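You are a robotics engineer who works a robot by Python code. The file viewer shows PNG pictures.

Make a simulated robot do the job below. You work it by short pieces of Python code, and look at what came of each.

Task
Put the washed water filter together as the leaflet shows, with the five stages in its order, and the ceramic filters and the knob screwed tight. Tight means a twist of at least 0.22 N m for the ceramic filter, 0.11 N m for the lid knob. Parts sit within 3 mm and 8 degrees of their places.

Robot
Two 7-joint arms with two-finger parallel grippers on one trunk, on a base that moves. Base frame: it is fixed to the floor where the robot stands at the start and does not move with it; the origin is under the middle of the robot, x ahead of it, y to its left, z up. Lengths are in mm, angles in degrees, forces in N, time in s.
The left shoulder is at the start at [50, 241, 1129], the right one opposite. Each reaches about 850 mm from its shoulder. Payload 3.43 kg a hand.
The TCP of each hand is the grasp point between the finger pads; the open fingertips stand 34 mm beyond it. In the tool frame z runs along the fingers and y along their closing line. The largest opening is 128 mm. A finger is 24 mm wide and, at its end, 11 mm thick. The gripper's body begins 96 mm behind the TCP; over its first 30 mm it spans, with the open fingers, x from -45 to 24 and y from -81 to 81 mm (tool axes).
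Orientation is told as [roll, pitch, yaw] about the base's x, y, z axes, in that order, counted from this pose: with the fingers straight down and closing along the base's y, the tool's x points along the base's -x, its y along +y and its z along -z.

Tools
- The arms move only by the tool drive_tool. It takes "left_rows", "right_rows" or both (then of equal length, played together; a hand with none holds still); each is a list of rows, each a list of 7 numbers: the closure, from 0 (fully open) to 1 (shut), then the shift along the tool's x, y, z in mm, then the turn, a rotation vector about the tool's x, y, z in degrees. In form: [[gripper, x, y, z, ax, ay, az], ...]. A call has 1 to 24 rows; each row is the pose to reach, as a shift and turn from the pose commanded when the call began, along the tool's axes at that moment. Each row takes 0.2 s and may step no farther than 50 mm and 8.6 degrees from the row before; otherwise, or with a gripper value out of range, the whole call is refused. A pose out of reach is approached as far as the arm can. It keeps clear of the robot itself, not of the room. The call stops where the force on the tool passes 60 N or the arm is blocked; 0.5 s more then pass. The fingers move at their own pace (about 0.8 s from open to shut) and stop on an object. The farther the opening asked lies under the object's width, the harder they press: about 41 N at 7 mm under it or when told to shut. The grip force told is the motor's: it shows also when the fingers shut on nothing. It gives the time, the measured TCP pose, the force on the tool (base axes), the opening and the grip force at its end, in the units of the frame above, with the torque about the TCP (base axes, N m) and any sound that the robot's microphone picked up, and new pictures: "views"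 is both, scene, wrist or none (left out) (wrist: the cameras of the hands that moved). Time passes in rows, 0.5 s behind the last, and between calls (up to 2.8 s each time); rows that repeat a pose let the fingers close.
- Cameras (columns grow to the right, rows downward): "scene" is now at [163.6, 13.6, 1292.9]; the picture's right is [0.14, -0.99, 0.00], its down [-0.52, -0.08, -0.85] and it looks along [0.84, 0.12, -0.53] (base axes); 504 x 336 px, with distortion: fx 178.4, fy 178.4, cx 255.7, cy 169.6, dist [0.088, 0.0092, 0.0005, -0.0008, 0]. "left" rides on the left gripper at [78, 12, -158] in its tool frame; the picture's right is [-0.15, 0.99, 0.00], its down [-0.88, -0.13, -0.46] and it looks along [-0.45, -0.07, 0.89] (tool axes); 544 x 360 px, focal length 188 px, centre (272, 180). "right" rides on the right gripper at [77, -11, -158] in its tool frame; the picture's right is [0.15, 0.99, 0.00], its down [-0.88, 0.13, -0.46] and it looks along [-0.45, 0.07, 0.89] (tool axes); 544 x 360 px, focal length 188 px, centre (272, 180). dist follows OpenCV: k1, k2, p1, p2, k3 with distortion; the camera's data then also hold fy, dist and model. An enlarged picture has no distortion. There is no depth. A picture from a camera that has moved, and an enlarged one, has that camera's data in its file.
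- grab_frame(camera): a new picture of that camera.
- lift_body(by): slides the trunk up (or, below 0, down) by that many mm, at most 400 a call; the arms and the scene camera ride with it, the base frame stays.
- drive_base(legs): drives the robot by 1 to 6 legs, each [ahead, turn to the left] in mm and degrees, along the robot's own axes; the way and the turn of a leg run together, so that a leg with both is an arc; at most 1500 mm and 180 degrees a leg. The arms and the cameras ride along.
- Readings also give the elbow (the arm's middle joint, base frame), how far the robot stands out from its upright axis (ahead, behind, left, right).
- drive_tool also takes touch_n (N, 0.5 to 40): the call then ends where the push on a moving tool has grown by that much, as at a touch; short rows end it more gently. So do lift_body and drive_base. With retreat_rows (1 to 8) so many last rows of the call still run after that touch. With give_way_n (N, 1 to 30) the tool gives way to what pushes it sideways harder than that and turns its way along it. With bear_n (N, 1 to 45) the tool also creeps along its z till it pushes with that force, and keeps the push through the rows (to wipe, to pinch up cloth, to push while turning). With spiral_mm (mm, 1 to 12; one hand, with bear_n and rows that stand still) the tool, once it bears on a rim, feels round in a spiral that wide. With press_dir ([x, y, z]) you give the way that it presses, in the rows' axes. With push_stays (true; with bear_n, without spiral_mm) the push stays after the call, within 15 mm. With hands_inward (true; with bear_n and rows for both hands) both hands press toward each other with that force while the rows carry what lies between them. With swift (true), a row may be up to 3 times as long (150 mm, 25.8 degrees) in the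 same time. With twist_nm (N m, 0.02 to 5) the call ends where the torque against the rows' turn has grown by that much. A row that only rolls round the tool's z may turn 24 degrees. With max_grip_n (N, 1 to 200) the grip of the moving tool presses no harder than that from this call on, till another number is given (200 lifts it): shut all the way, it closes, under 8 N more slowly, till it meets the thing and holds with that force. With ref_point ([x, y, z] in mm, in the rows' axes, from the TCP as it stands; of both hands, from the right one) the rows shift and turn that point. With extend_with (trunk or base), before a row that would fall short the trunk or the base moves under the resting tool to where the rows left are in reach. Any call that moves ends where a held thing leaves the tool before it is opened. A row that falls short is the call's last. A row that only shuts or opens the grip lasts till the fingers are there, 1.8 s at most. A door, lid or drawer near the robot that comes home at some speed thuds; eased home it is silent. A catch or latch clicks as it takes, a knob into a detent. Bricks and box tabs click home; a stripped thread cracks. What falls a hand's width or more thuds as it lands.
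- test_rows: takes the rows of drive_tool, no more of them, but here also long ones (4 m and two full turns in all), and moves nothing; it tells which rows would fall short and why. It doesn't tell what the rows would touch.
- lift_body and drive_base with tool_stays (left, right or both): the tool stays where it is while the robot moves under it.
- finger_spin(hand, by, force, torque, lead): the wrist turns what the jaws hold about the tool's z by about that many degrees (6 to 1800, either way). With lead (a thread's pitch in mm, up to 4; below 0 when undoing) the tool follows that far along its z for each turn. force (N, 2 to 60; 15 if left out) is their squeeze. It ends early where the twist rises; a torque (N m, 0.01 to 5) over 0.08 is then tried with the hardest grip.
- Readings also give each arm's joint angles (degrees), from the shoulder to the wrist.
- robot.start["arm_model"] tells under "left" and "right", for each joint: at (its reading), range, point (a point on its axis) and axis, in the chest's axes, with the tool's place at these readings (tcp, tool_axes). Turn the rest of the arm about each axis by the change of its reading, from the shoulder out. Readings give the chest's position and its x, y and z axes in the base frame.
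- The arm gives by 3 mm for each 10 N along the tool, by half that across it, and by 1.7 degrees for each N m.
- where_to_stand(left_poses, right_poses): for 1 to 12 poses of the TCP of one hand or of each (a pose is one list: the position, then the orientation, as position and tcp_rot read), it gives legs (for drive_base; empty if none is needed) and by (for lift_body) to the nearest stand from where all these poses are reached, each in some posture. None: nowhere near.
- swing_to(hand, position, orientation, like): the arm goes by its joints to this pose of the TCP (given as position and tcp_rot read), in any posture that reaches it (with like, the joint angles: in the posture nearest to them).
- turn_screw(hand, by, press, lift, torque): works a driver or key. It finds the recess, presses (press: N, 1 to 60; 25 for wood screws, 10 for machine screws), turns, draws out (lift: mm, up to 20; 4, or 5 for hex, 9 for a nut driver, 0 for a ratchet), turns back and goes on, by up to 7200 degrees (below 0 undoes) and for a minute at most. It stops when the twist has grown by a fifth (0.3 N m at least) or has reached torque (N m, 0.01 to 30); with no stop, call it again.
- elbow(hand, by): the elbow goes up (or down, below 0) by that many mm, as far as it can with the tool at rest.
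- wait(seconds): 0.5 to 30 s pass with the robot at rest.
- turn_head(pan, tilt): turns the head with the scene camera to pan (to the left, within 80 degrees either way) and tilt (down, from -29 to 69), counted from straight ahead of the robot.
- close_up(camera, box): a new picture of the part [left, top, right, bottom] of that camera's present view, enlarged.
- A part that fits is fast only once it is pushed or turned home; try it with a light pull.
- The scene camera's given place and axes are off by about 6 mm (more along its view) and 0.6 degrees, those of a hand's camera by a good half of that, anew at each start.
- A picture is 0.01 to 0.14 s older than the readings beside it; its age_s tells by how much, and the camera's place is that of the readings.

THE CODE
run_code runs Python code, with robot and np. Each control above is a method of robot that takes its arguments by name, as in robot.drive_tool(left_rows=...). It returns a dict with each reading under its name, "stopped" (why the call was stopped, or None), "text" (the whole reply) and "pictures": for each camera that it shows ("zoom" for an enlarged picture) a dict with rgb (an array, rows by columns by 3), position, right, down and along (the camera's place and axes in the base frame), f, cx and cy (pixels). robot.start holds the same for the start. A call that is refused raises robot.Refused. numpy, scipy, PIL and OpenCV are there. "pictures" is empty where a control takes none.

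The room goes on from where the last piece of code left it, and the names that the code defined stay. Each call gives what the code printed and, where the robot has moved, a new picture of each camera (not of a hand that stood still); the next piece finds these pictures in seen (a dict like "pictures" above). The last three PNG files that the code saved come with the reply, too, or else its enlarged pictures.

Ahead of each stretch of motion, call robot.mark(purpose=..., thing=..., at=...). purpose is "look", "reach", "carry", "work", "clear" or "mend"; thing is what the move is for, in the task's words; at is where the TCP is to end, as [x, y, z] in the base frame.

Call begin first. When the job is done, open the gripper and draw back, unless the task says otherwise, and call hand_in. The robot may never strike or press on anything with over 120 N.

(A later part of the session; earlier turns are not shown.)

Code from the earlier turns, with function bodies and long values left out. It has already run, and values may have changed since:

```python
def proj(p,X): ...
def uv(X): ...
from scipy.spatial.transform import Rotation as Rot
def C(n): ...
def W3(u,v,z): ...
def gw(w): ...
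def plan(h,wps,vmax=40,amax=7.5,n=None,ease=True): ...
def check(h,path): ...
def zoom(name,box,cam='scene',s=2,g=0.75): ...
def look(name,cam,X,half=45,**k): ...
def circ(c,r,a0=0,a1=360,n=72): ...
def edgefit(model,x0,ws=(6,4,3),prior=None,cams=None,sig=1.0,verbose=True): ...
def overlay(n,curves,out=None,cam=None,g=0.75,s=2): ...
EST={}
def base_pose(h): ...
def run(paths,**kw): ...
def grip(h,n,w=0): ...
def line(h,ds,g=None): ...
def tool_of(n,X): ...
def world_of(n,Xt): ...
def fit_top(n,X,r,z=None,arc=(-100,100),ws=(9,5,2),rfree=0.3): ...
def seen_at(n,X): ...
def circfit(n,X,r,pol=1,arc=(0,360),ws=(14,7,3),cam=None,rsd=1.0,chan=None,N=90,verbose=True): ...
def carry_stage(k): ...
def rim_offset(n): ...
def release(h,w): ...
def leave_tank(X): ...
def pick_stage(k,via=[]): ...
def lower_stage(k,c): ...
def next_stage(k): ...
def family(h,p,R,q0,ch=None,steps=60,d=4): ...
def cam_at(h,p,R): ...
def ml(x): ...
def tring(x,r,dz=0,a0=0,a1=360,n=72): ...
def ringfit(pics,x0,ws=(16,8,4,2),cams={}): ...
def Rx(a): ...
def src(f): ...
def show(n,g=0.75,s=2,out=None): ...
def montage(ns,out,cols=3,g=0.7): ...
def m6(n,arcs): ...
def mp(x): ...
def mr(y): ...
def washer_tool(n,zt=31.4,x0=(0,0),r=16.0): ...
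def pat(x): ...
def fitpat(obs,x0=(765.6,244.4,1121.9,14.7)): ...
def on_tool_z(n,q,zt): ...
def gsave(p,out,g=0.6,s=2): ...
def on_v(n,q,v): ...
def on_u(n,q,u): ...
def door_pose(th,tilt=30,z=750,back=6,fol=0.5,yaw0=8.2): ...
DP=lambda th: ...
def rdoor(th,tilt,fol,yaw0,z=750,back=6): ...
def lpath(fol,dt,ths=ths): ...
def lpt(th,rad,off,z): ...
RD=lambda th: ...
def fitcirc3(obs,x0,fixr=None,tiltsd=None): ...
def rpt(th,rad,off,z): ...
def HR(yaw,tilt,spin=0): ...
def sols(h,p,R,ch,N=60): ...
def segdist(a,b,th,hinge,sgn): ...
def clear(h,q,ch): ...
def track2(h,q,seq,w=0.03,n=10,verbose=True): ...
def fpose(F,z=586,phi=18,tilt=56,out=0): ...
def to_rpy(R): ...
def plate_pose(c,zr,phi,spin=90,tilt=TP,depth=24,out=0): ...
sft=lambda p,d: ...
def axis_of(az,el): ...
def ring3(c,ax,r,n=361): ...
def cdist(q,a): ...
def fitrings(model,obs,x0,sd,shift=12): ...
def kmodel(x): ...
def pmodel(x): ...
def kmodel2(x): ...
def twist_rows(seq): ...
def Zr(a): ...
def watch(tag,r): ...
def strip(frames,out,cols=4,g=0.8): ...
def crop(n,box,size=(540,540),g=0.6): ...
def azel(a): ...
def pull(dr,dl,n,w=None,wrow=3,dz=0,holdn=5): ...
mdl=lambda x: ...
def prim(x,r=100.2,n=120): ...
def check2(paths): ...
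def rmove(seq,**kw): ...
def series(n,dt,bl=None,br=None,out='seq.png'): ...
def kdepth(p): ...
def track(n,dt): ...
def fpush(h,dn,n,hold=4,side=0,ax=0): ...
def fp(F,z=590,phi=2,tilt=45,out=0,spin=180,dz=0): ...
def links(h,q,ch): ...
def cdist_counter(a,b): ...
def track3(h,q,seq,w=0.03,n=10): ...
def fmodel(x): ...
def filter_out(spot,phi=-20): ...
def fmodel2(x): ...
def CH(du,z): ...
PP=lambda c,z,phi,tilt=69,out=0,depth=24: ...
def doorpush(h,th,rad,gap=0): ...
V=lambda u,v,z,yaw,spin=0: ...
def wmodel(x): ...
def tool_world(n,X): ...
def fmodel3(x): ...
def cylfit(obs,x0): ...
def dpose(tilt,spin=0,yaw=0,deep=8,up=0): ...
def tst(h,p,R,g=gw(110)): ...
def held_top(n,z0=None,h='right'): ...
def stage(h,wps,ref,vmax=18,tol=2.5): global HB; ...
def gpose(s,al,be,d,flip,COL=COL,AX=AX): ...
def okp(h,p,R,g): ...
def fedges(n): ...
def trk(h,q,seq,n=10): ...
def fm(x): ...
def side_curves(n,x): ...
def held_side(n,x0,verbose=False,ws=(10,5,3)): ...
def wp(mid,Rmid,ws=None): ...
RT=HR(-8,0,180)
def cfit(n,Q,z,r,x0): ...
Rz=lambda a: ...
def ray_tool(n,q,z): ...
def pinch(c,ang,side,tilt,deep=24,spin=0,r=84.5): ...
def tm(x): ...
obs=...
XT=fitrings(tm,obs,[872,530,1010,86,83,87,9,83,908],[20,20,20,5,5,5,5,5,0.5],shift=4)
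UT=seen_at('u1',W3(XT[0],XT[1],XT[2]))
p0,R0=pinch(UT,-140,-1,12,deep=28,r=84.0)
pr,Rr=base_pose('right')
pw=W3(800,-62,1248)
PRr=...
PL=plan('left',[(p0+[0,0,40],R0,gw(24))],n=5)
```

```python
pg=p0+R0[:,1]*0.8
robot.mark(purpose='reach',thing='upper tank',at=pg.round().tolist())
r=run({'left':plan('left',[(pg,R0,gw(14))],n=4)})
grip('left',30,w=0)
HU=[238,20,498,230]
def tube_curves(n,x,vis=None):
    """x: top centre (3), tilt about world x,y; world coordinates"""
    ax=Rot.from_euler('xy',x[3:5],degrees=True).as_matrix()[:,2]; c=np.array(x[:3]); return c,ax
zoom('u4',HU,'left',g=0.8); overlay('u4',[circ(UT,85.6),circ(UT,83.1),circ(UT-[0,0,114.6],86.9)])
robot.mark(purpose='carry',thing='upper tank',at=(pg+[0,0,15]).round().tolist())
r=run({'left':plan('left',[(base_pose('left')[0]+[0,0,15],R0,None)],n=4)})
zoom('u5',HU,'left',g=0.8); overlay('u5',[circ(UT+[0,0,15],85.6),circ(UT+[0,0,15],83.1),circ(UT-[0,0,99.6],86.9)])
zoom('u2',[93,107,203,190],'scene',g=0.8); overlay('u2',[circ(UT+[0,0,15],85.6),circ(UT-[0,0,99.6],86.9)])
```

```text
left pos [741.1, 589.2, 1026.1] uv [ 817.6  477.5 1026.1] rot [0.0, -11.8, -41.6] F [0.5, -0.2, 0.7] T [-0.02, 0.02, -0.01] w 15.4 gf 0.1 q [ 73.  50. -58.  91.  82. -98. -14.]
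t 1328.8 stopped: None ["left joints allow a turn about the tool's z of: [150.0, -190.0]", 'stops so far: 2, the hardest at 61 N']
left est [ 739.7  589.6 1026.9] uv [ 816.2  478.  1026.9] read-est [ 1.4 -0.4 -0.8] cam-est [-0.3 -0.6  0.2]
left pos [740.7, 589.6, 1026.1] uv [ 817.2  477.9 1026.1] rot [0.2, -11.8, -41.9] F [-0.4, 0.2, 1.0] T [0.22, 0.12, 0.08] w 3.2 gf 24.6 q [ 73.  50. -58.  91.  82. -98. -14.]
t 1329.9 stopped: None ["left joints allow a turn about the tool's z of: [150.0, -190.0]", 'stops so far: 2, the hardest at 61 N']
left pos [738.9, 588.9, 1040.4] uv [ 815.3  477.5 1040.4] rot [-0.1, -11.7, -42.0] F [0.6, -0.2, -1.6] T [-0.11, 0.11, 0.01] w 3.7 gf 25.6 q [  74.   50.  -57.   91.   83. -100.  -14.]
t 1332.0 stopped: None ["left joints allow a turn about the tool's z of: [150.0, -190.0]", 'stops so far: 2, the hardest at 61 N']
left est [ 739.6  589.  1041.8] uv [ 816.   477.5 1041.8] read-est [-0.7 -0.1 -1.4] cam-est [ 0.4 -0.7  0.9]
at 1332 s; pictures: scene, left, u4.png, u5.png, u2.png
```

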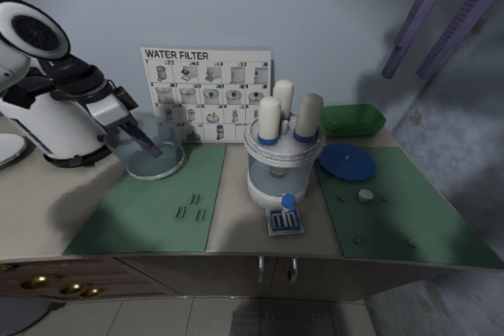

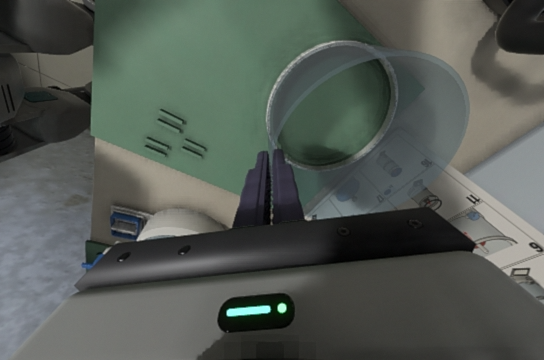

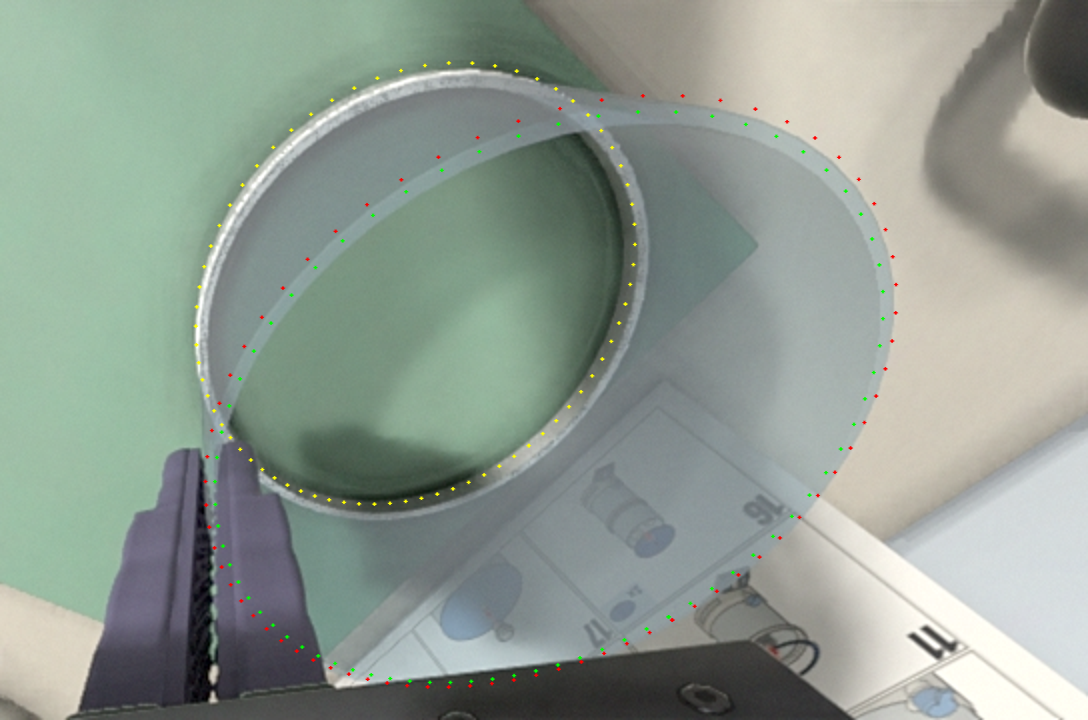

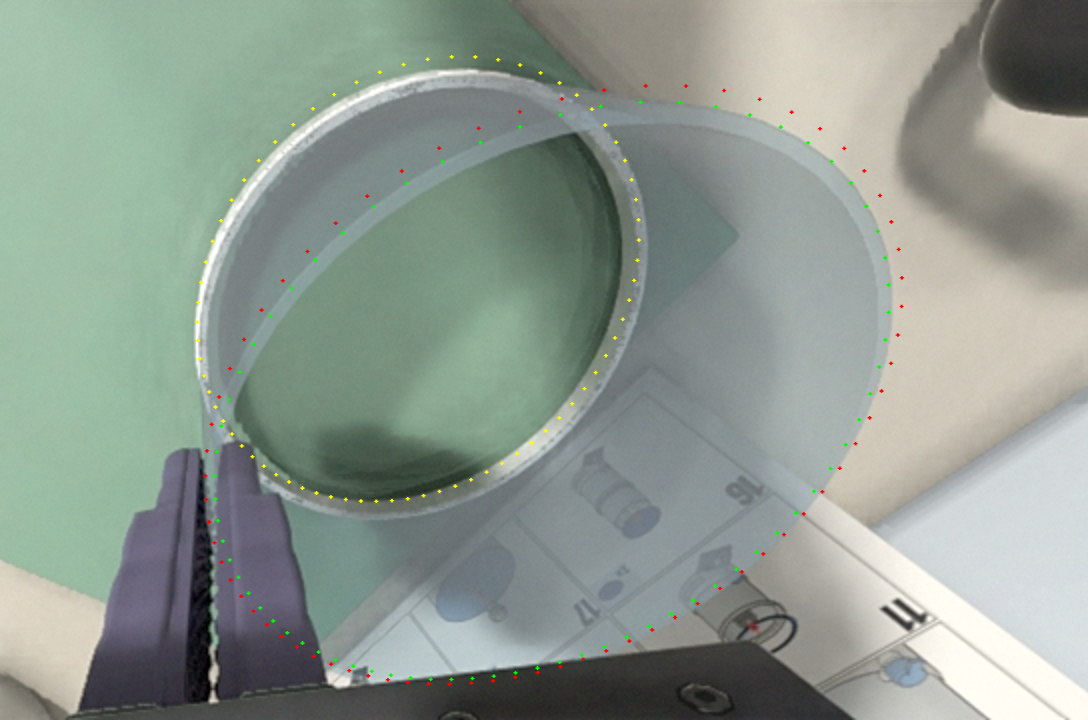

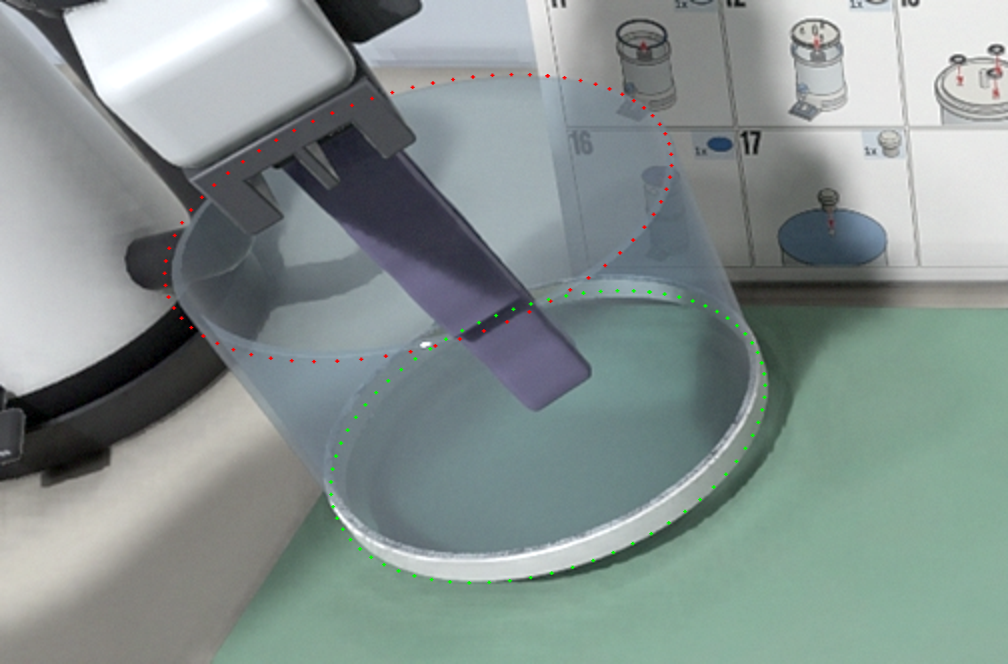

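```python
TH=114.6
def tm2(x):
    ax=Rot.from_euler('xy',x[3:5],degrees=True).as_matrix()[:,2]; c=np.array(x[:3]); b=c-ax*TH
    return {'O':ring3(c,ax,85.6),'I':ring3(c,ax,83.1),'WB':ring3(b,ax,86.9),'WT':ring3(b+ax*9,ax,86.9)}
obs=[('u5','O',[(700,103),(780,127),(850,180),(885,250),(892,310),(880,390),(840,470),(790,530),(720,590),(620,645),(520,675),(420,683),(260,340),(320,245),(420,170),(520,124)]),
('u5','I',[(234,420),(262,335),(330,250),(430,182),(520,143),(620,124),(700,123),(780,145),(845,195),(876,270)]),
('u5','WB',[(196,330),(205,270),(240,190),(300,125),(380,80),(460,68),(530,77)]),
('u5','WT',[(647,260),(636,330),(600,398),(540,462),(460,506),(380,519),(310,510)])]
x0=[*(UT+[2,-2,14]),0,0]
XU=fitrings(tm2,obs,x0,[10,10,10,5,5],shift=0.01)
def tube_edges(n,x):
    M=tm2(x); cam=np.array(C(n)['position']); out=[]
    c=np.array(x[:3]); w=(cam-c)[:2]; w/=np.linalg.norm(w)
    for k in ('O','I','WB','WT'):
        P=M[k][:-1]; d=((P-P.mean(0))[:,:2]@w)/86
        if k=='WB': m=d>0.25
        elif k=='WT': m=d<-0.1
        else: m=np.ones(len(P),bool)
        q=proj(C(n),P)*2; m&=~((q[:,0]<330)&(q[:,1]>400))
        i0=np.argmin(m); idx=(np.arange(len(P))+i0)%len(P); idx=idx[m[idx]][::3]; out.append((k,idx))
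    return out
sel=tube_edges('u5',XU)
XU2=edgefit(lambda x:[('u5',tm2(x)[k][idx]) for k,idx in sel],XU,ws=(2.5,2))
overlay('u5',[tm2(XU2)[k][idx] for k,idx in sel])
for X_ in (XU,XU2):
    ax=Rot.from_euler('xy',X_[3:5],degrees=True).as_matrix()[:,2]; tt=tool_of('u5',X_[:3]); tb=tool_of('u5',np.array(X_[:3])-ax*TH); print('top',tt.round(1),'bottom',tb.round(1),'axis world',(EST['left'][1]@(tt-tb)/TH*57.3).round(1))
```

```text
[ 798.9  647.3 1036.5    0.1   -0.1] {'u5': [0.0, 0.0]} rms 1.58
fit [ 799.46  647.2  1036.65    0.     -0.  ] med res 0.54
top [-3.1 83.4  6.8] bottom [ 20.6  83.8 118.9] axis world [-0.1 -0.1 57.3]
top [-3.6 83.6  6.8] bottom [ 20.1  83.7 118.9] axis world [ 0.  -0.  57.3]
at 1332 s; pictures: u5.png
```

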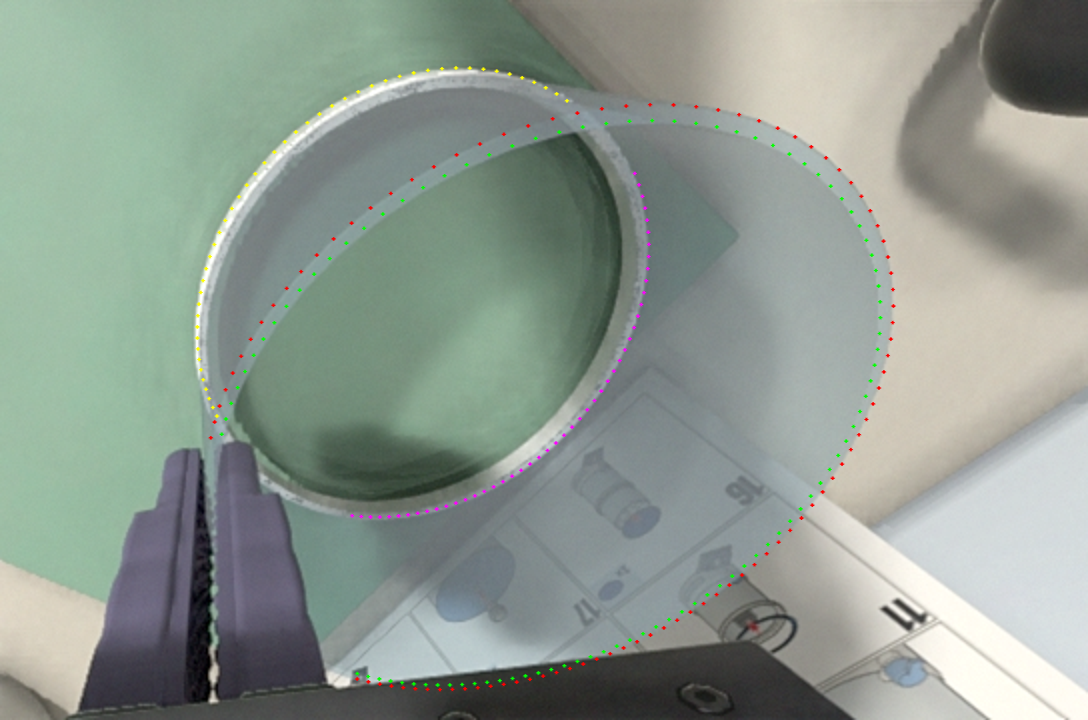

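```python
TB=np.array([20.2,83.7,118.9]); TT=np.array([-3.5,83.6,6.8])
def tpose(b,yaw): R=HR(yaw,12,0); return np.array(b)-R@TB,R,None
CEN=np.array([766.1,245.6])
PL=plan('left',[tpose(W3(872,510,1000),-52),tpose(W3(845,430,1140),-62),tpose(W3(820,330,1214),-71),tpose(W3(800,210,1220),-79),tpose([*CEN,1210],-83.5)],vmax=28,amax=4)
print(len(PL))
if check('left',PL):
    robot.mark(purpose='carry',thing='upper tank',at=tpose([*CEN,1104],-83.5)[0].round().tolist())
    r=run({'left':PL})
    zoom('u5',HU,'left',g=0.8)
    XU=[*world_of('u5',TT),0,0]; sel=tube_edges('u5',XU)
    overlay('u5',[tm2(XU)[k][idx] for k,idx in sel]+[circ([*CEN,1110],81.7)])
    look('p1','right',np.array([765.6,244.5,1190]),half=130,g=0.8); look('p2','scene',np.array([765.6,244.5,1180]),half=75,g=0.8)
```

```text
25
every row is in reach
left pos [684.3, 231.4, 1329.5] uv [ 710.3  131.4 1329.5] rot [0.1, -12.0, -74.9] F [-0.8, -0.3, -2.0] T [-0.03, 0.17, -0.03] w 3.7 gf 25.1 q [ 130.   -1.  -83.   54.  126. -105.  -17.]
t 1338.1 stopped: None ["left joints allow a turn about the tool's z of: [160.0, -200.0]", 'stops so far: 2, the hardest at 61 N']
left est [ 683.8  229.8 1330.4] uv [ 709.6  129.9 1330.4] read-est [ 0.5  1.6 -0.9] cam-est [-0.4 -0.4  0.5]
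at 1338 s; pictures: scene, left, u5.png, p1.png, p2.png
```

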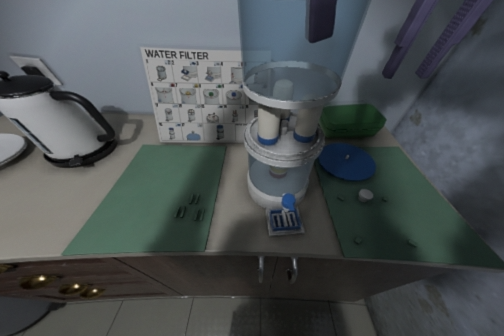

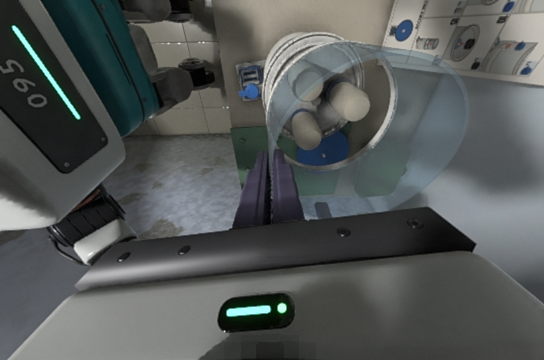

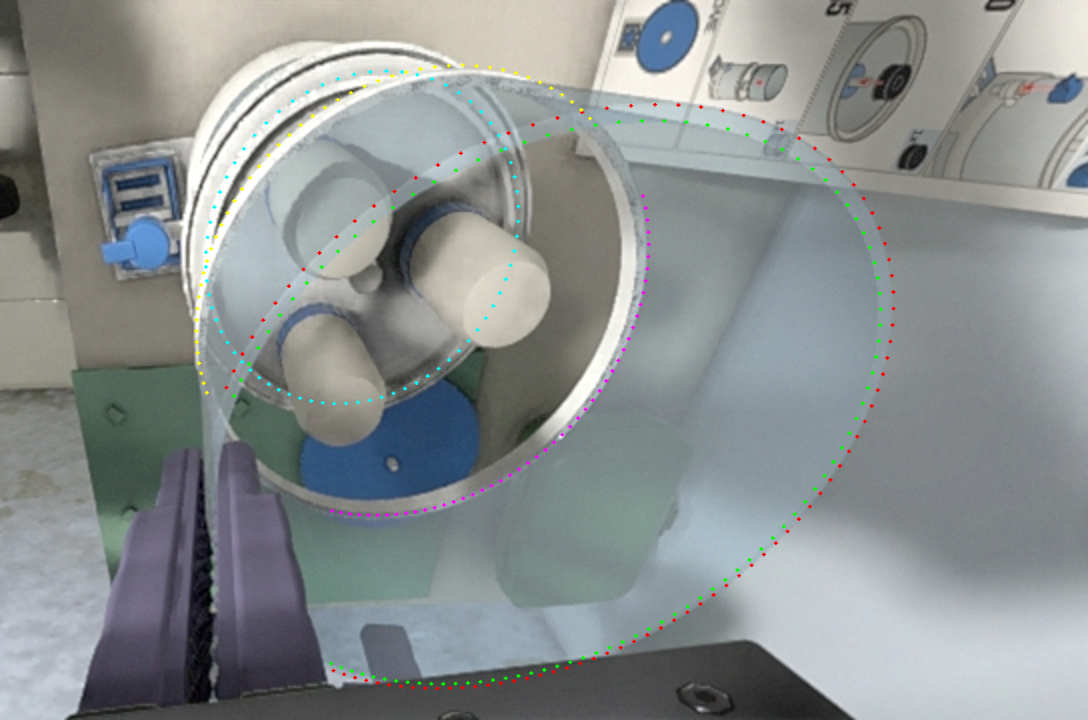

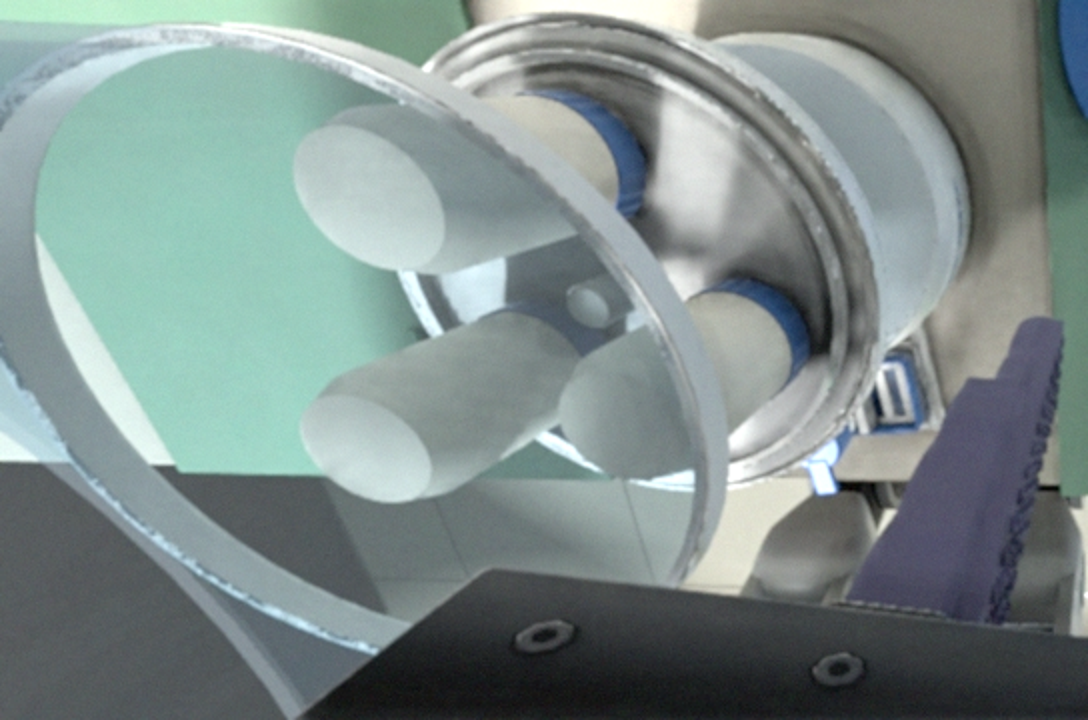

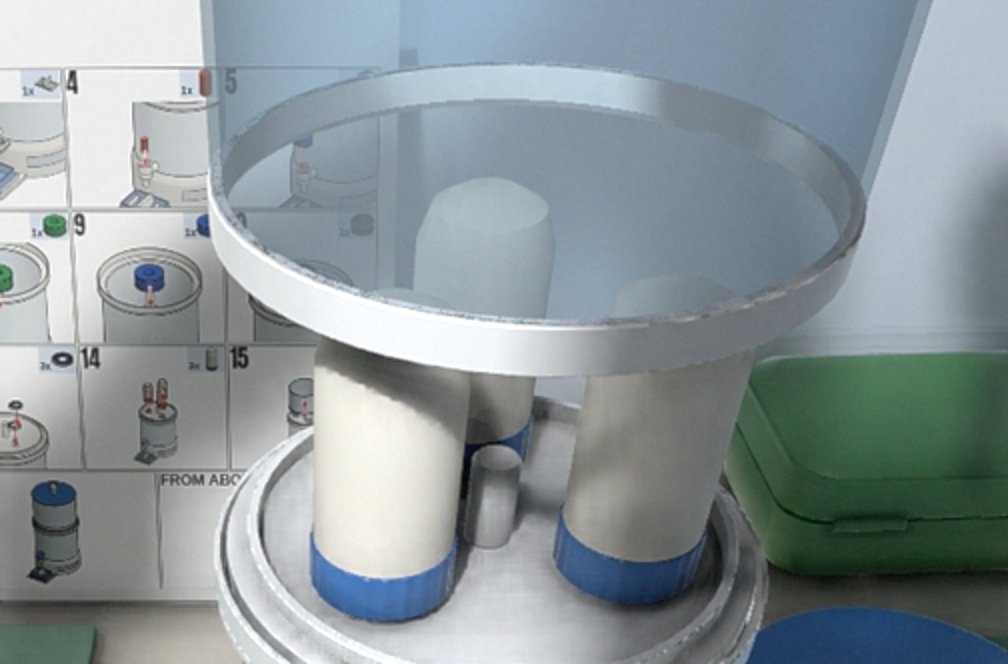

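```python
look('q0','scene',np.array([765.6,244.5,1106]),half=48,g=0.9); look('q1','right',np.array([765.6,244.5,1106]),half=66,g=0.9); look('q2','left',np.array([765.6,244.5,1106]),half=70,g=1.0)
r=run({'left':plan('left',[tpose([*CEN,1119],-83.5)],vmax=16)})
look('r0','scene',np.array([765.6,244.5,1112]),half=50,g=0.9); look('r1','right',np.array([765.6,244.5,1112]),half=90,g=0.9); look('r2','left',np.array([765.6,244.5,1112]),half=95,g=1.0)
```

```text
left pos [685.4, 230.9, 1240.3] uv [ 711.3  130.8 1240.3] rot [-0.3, -12.0, -75.4] F [0.1, 0.1, -1.9] T [-0.05, 0.18, -0.01] w 3.7 gf 25.0 q [123.   6. -87.  73. 123. -93. -11.]
t 1340.1 stopped: None ["left joints allow a turn about the tool's z of: [160.0, -200.0]", 'stops so far: 2, the hardest at 61 N']
left est [ 684.5  229.4 1240. ] uv [ 710.2  129.4 1240. ] read-est [0.9 1.5 0.3] cam-est [ 0.1 -0.9  0.3]
at 1340 s; pictures: scene, left, r0.png, r1.png, r2.png
```

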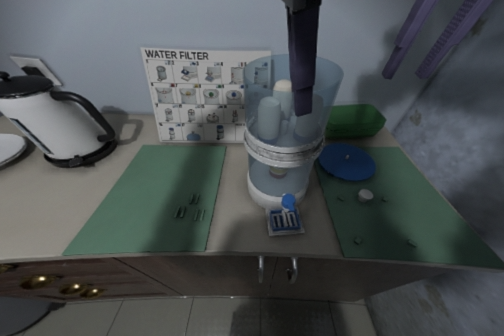

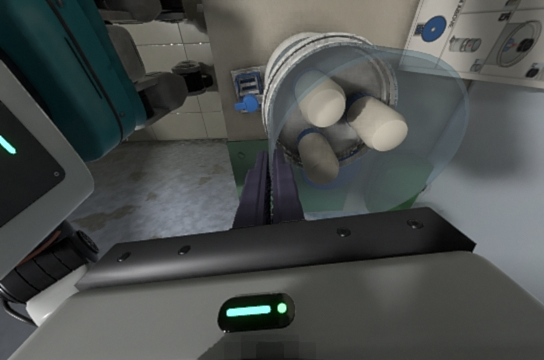

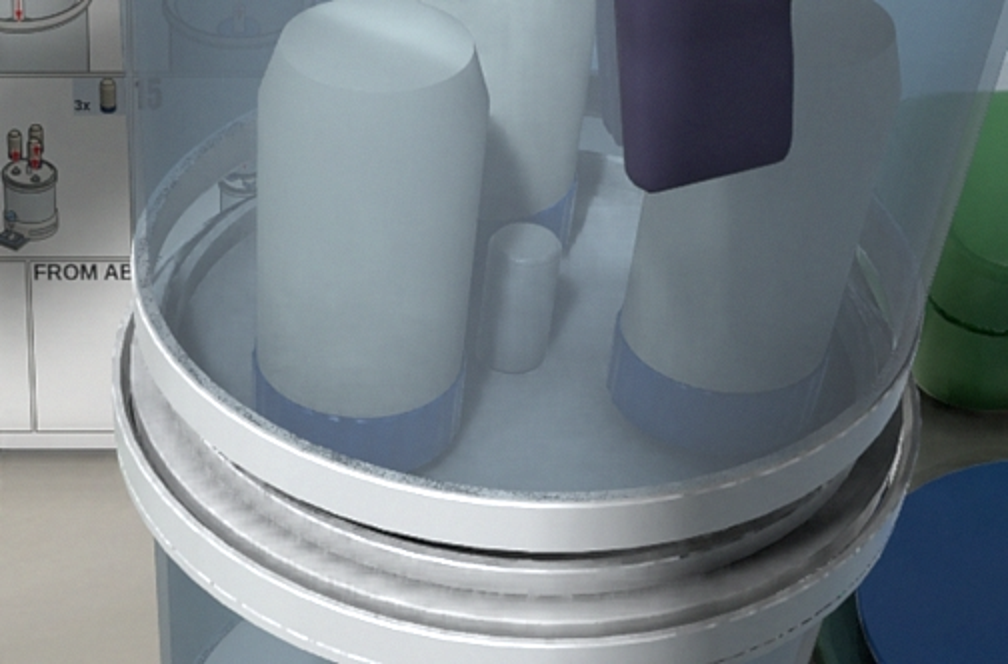

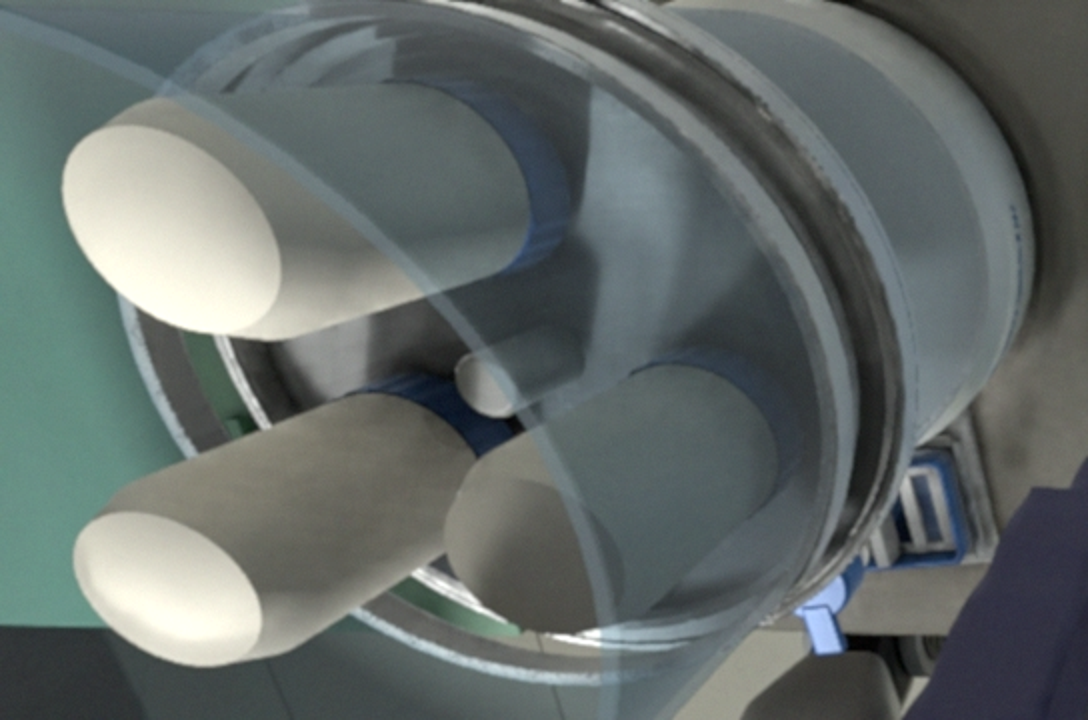

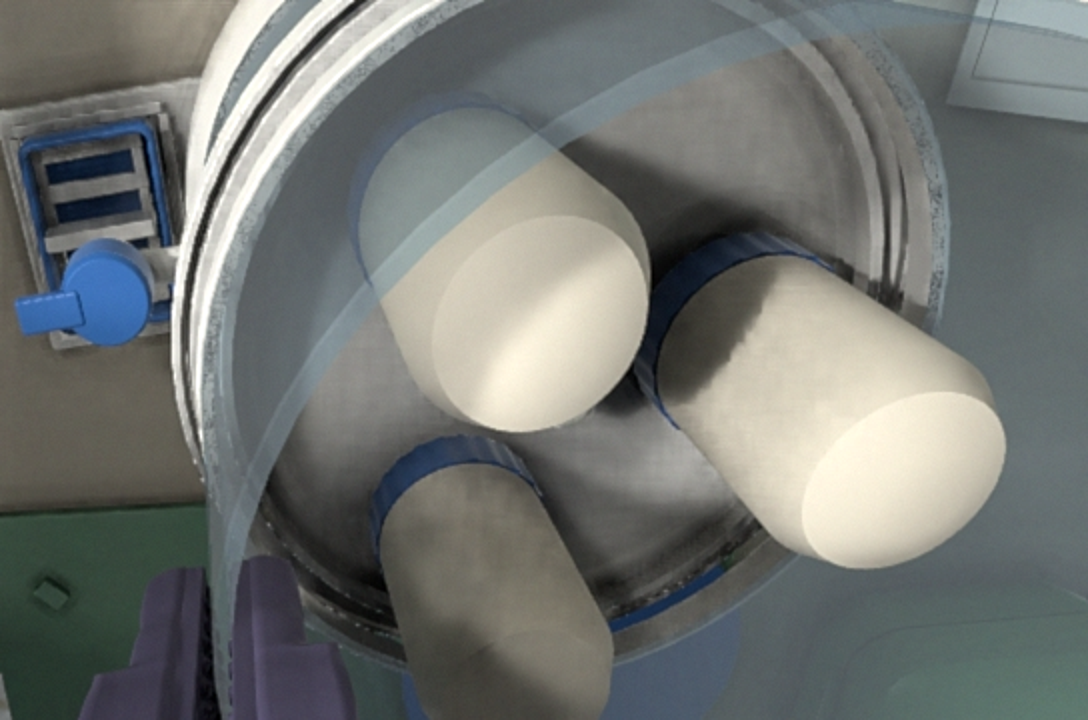

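```python
def kring(n,c,arc,z=1124.0,ws=(12,6,3)):
    return edgefit(lambda x:[(n,circ([x[0],x[1],z],22.3,*arc,n=30))],c,ws=ws,verbose=False)
def toward(n,c,half=55):
    d=np.array(C(n)['position'][:2])-c; a=np.degrees(np.arctan2(d[1],d[0])); return (a-half,a+half)
S3={'B':np.array([810.6,257.5]),'L':np.array([733.5,278.5]),'R':np.array([753.3,201.5])}
# left camera
Kl={'B':cfit('r2',[(657,380),(668,325),(705,280),(760,257),(810,262)],1124,22.3,S3['B']),
    'R':cfit('r2',[(380,535),(395,495),(440,468),(490,466),(530,485)],1124,22.3,S3['R']),
    'L':cfit('r2',[(358,215),(380,160),(430,118),(480,106),(515,118)],1124,22.3,S3['L'])}
cl=np.mean(list(Kl.values()),0); tb=world_of('r2',TB); print('left: centre',cl.round(1),'tube',tb.round(1),'offset',(cl-tb[:2]).round(1))
Kr={'B':cfit('r1',[(440,88),(490,120),(522,175),(528,225),(510,265)],1124,22.3,S3['B']),
    'L':cfit('r1',[(350,398),(395,394),(440,413),(475,452)],1124,22.3,S3['L']),
    'R':cfit('r1',[(640,370),(690,366),(740,392),(772,440),(772,485)],1124,22.3,S3['R'])}
cr=np.mean(list(Kr.values()),0); zb=tb[2]
w1=cfit('r1',[(121,300),(140,380),(180,455),(360,622),(450,665),(560,686)],zb+9,86.9,cr); 
w2=cfit('r1',[(600,35),(700,105),(790,215),(845,335),(857,430),(840,520)],zb,86.9,cr); print('right: centre',cr.round(1),'offset',(cr-w1).round(1),(cr-w2).round(1))
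Ks={'L':cfit('r0',[(258,365),(290,400),(350,417),(410,411),(455,380)],1124,22.3,S3['L']),'R':cfit('r0',[(622,320),(650,362),(710,388),(770,390),(815,365)],1124,22.3,S3['R'])}
cs=(Ks['L']+Ks['R'])/2; d=Ks['L']-Ks['R']; d/=np.linalg.norm(d); cs=cs+23*np.array([d[1],-d[0]])
w3=cfit('r0',[(135,335),(170,410),(260,485),(400,538),(560,552),(700,530),(830,470),(900,390)],zb,86.9,cs); print('scene: centre',cs.round(1),'offset',(cs-w3).round(1))
overlay('r2',[circ([*cl,1110],81.7),circ([*cl,1110],78),circ(tb,86.9),circ(tb,83)]); overlay('r1',[circ([*cr,1110],81.7),circ([*w2,zb],86.9),circ([*w1,zb+9],86.9)]); overlay('q0',[circ([*cs,1110],81.7),circ([*cs,1110],78.5),circ([*cs,1104],91)])
```

```text
r2 [810.5 255. ] [-0.6  0.1  0.5 -0.2 -0.4]
r2 [753.1 199.2] [-0.6  0.8 -0.  -0.6  0.2]
r2 [733.8 276.5] [ 0.1 -0.  -0.2  0.2 -0.1]
left: centre [765.8 243.5] tube [ 766.6  244.  1119.6] offset [-0.8 -0.5]
r1 [809.8 258.1] [ 0.   0.4 -0.4 -0.3  0.4]
r1 [732.4 279. ] [-0.4  0.3  0.4 -0.5]
r1 [751.8 203.2] [-0.2  0.1  0.  -0.1 -0.1]
r1 [760.1 249.6] [-0.9  0.4  0.5 -0.1  0.3 -0.5]
r1 [765.9 247.7] [ 0.3  0.4 -0.6 -0.3 -0.1  0.6]
right: centre [764.6 246.8] offset [ 4.5 -2.9] [-1.3 -1. ]
r0 [734.7 276.9] [-0.1  0.  -0.   0.1 -0.2]
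r0 [755.4 199.3] [-0.2 -0.3  0.2  0.5 -0.7]
r0 [768.3 246.3] [-1.1  0.   0.8  0.9 -0.1 -1.  -0.8  0.8]
scene: centre [767.3 244. ] offset [-1.1 -2.3]
at 1340 s; pictures: r2.png, r1.png, q0.png
```

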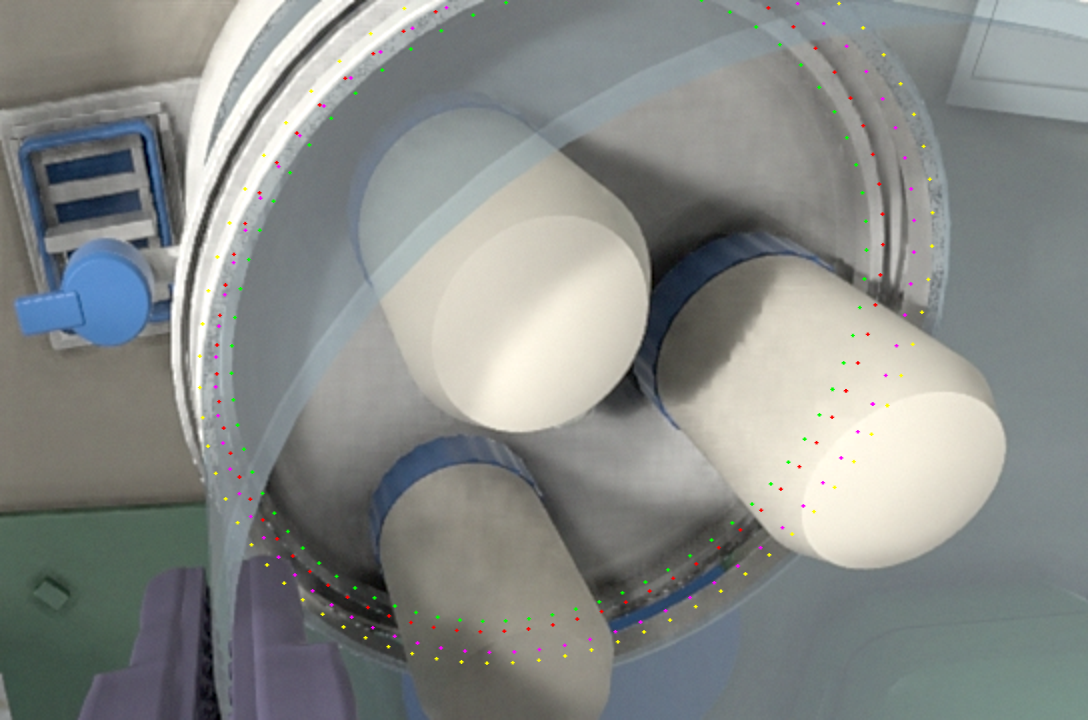

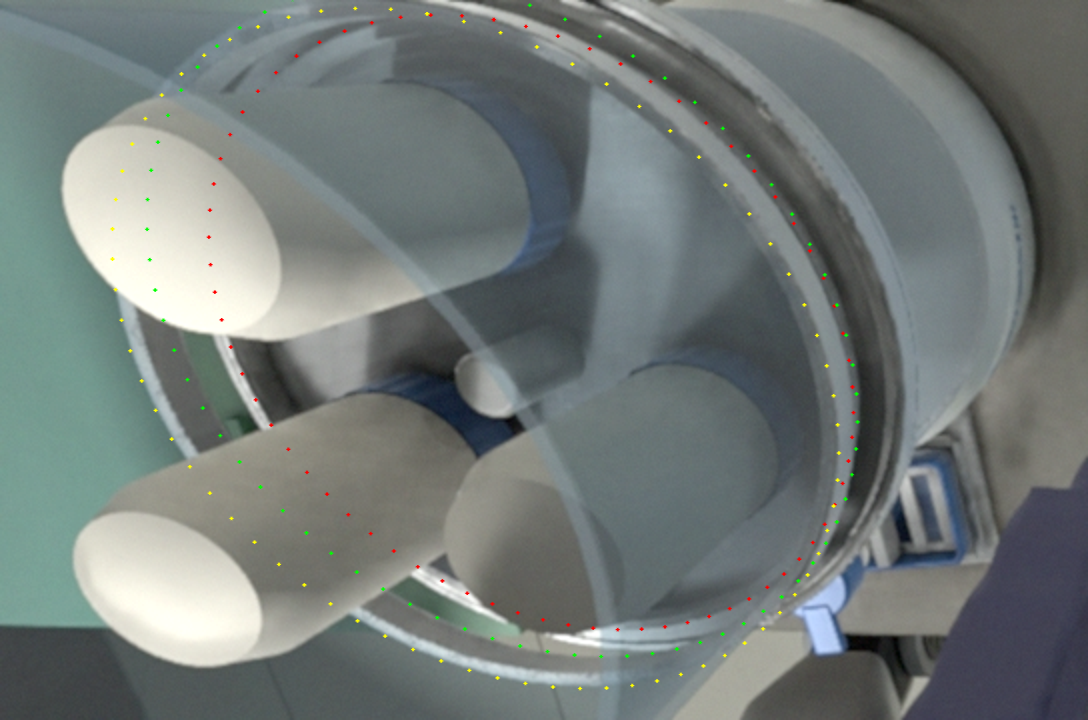

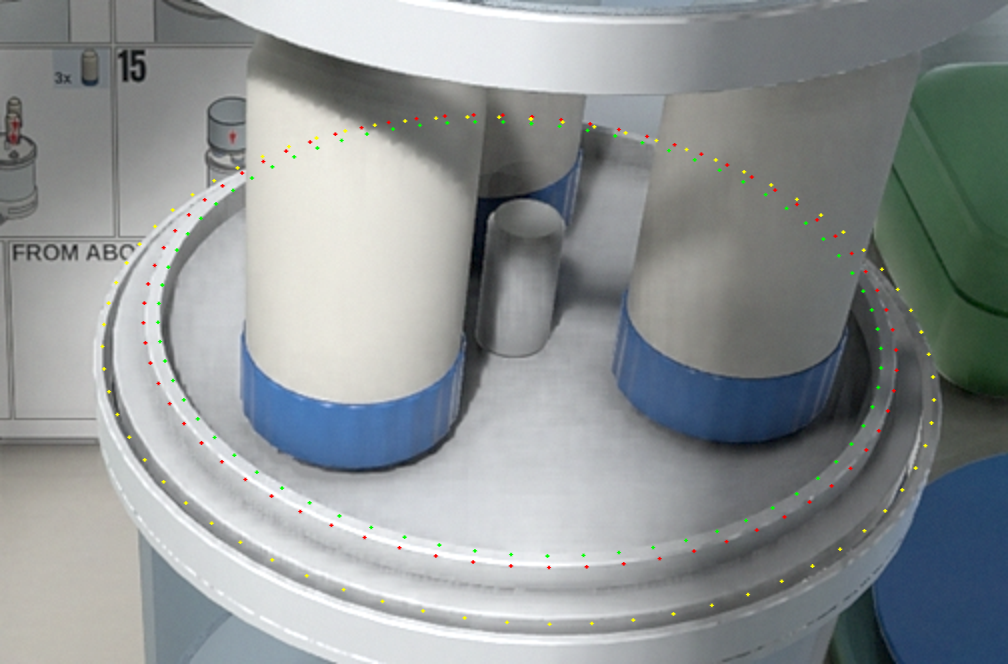

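```python
r=run({'left':line('left',[(-1.0,-1.2,-z) for z in (2,4,6,8,10,12,14,16,18,20)])},touch_n=3.5)
print('bottom',(EST['left'][0]+EST['left'][1]@TB).round(1))
look('r0','scene',np.array([765.6,244.5,1112]),half=50,g=0.9); look('r1','right',np.array([765.6,244.5,1112]),half=90,g=0.9); zoom('u5',HU,'left',g=0.8)
XU=[*world_of('u5',TT),0,0]; sel=tube_edges('u5',XU); overlay('u5',[tm2(XU)[k][idx] for k,idx in sel])
```

```text
left off by [1.5 0.  2.6]
left pos [685.0, 228.2, 1222.6] uv [ 710.5  128.2 1222.6] rot [0.2, -11.8, -75.4] F [1.8, 1.8, -4.3] T [0.15, 0.0, 0.05] w 3.7 gf 25.2 q [121.   6. -87.  76. 121. -91. -10.]
t 1342.6 stopped: stopped in row 10 (left hand): the force on the tool changed by as much as was asked; the commanded pose now lies on the row's line, as far along as the tool got ["left joints allow a turn about the tool's z of: [160.0, -200.0]", 'heard: snap', 'stops so far: 2, the hardest at 61 N', "stopped in row 10 (left hand): the force on the tool changed by as much as was asked; the commanded pose now lies on the row's line, as far along as the tool got"]
left est [ 684.3  228.4 1223.2] uv [ 709.9  128.5 1223.2] read-est [ 0.7 -0.2 -0.6] cam-est [-0.5  0.2  0.4]
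bottom [ 766.9  245.1 1103. ]
at 1343 s; pictures: scene, left, r0.png, r1.png, u5.png
```

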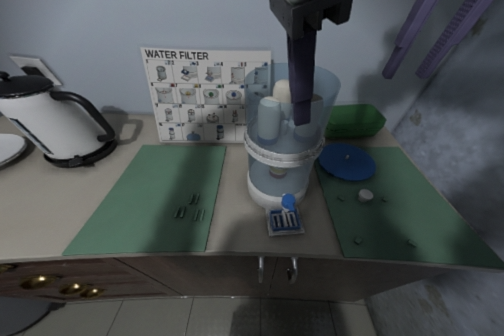

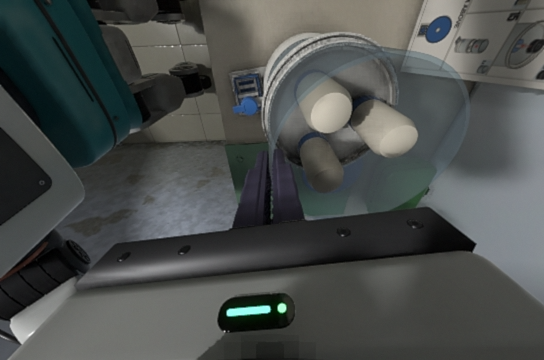

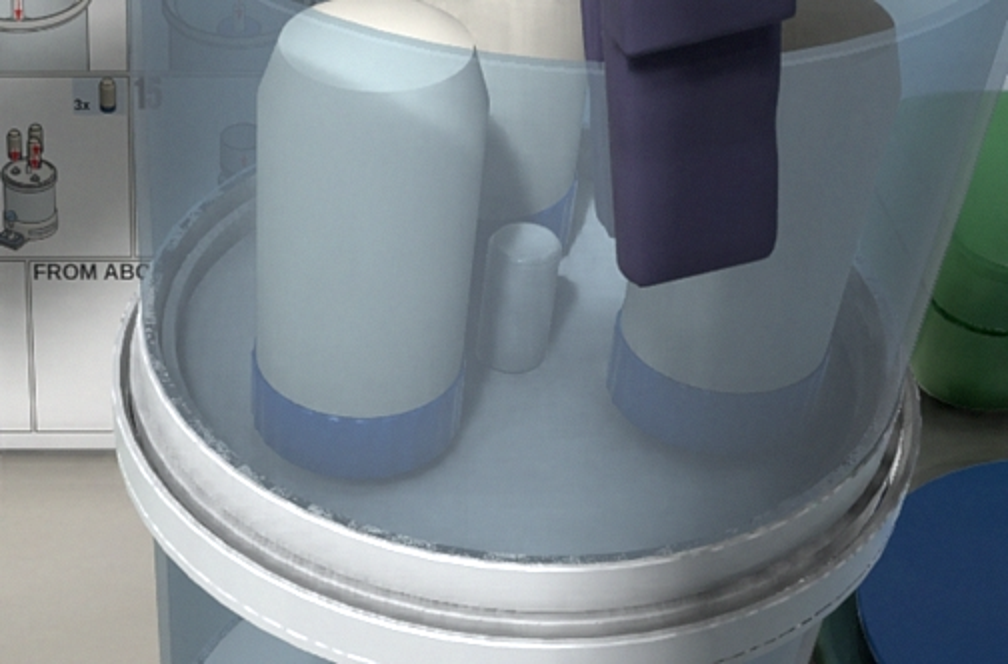

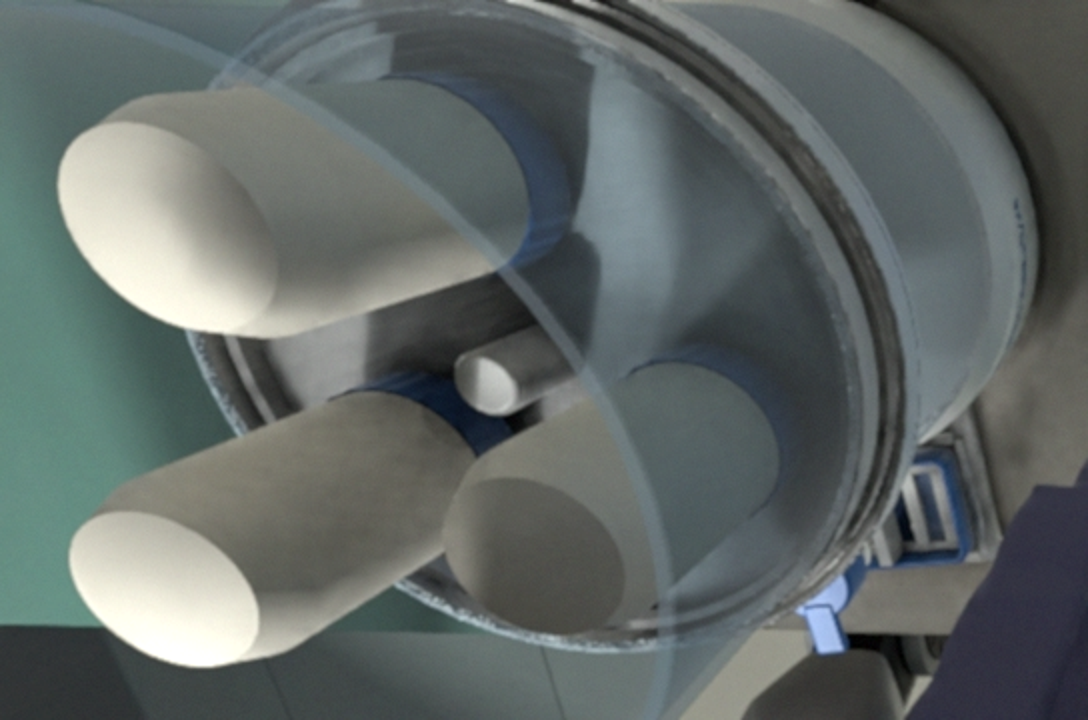

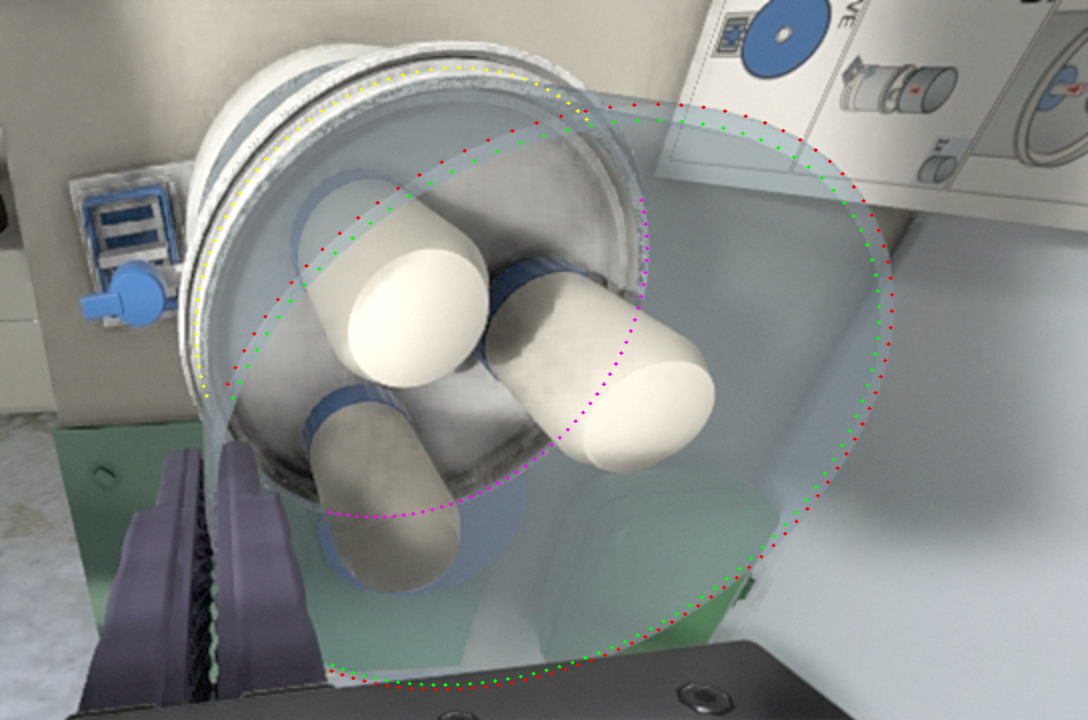

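```python
LD=W3(875.5,-99,925)
look('l1','right',LD,half=75,g=0.8); look('l2','scene',LD,half=38,g=0.8); look('l3','scene',LD+[0,0,5],half=10,g=0.9)
```

```text
at 1343 s; pictures: l1.png, l2.png, l3.png
```

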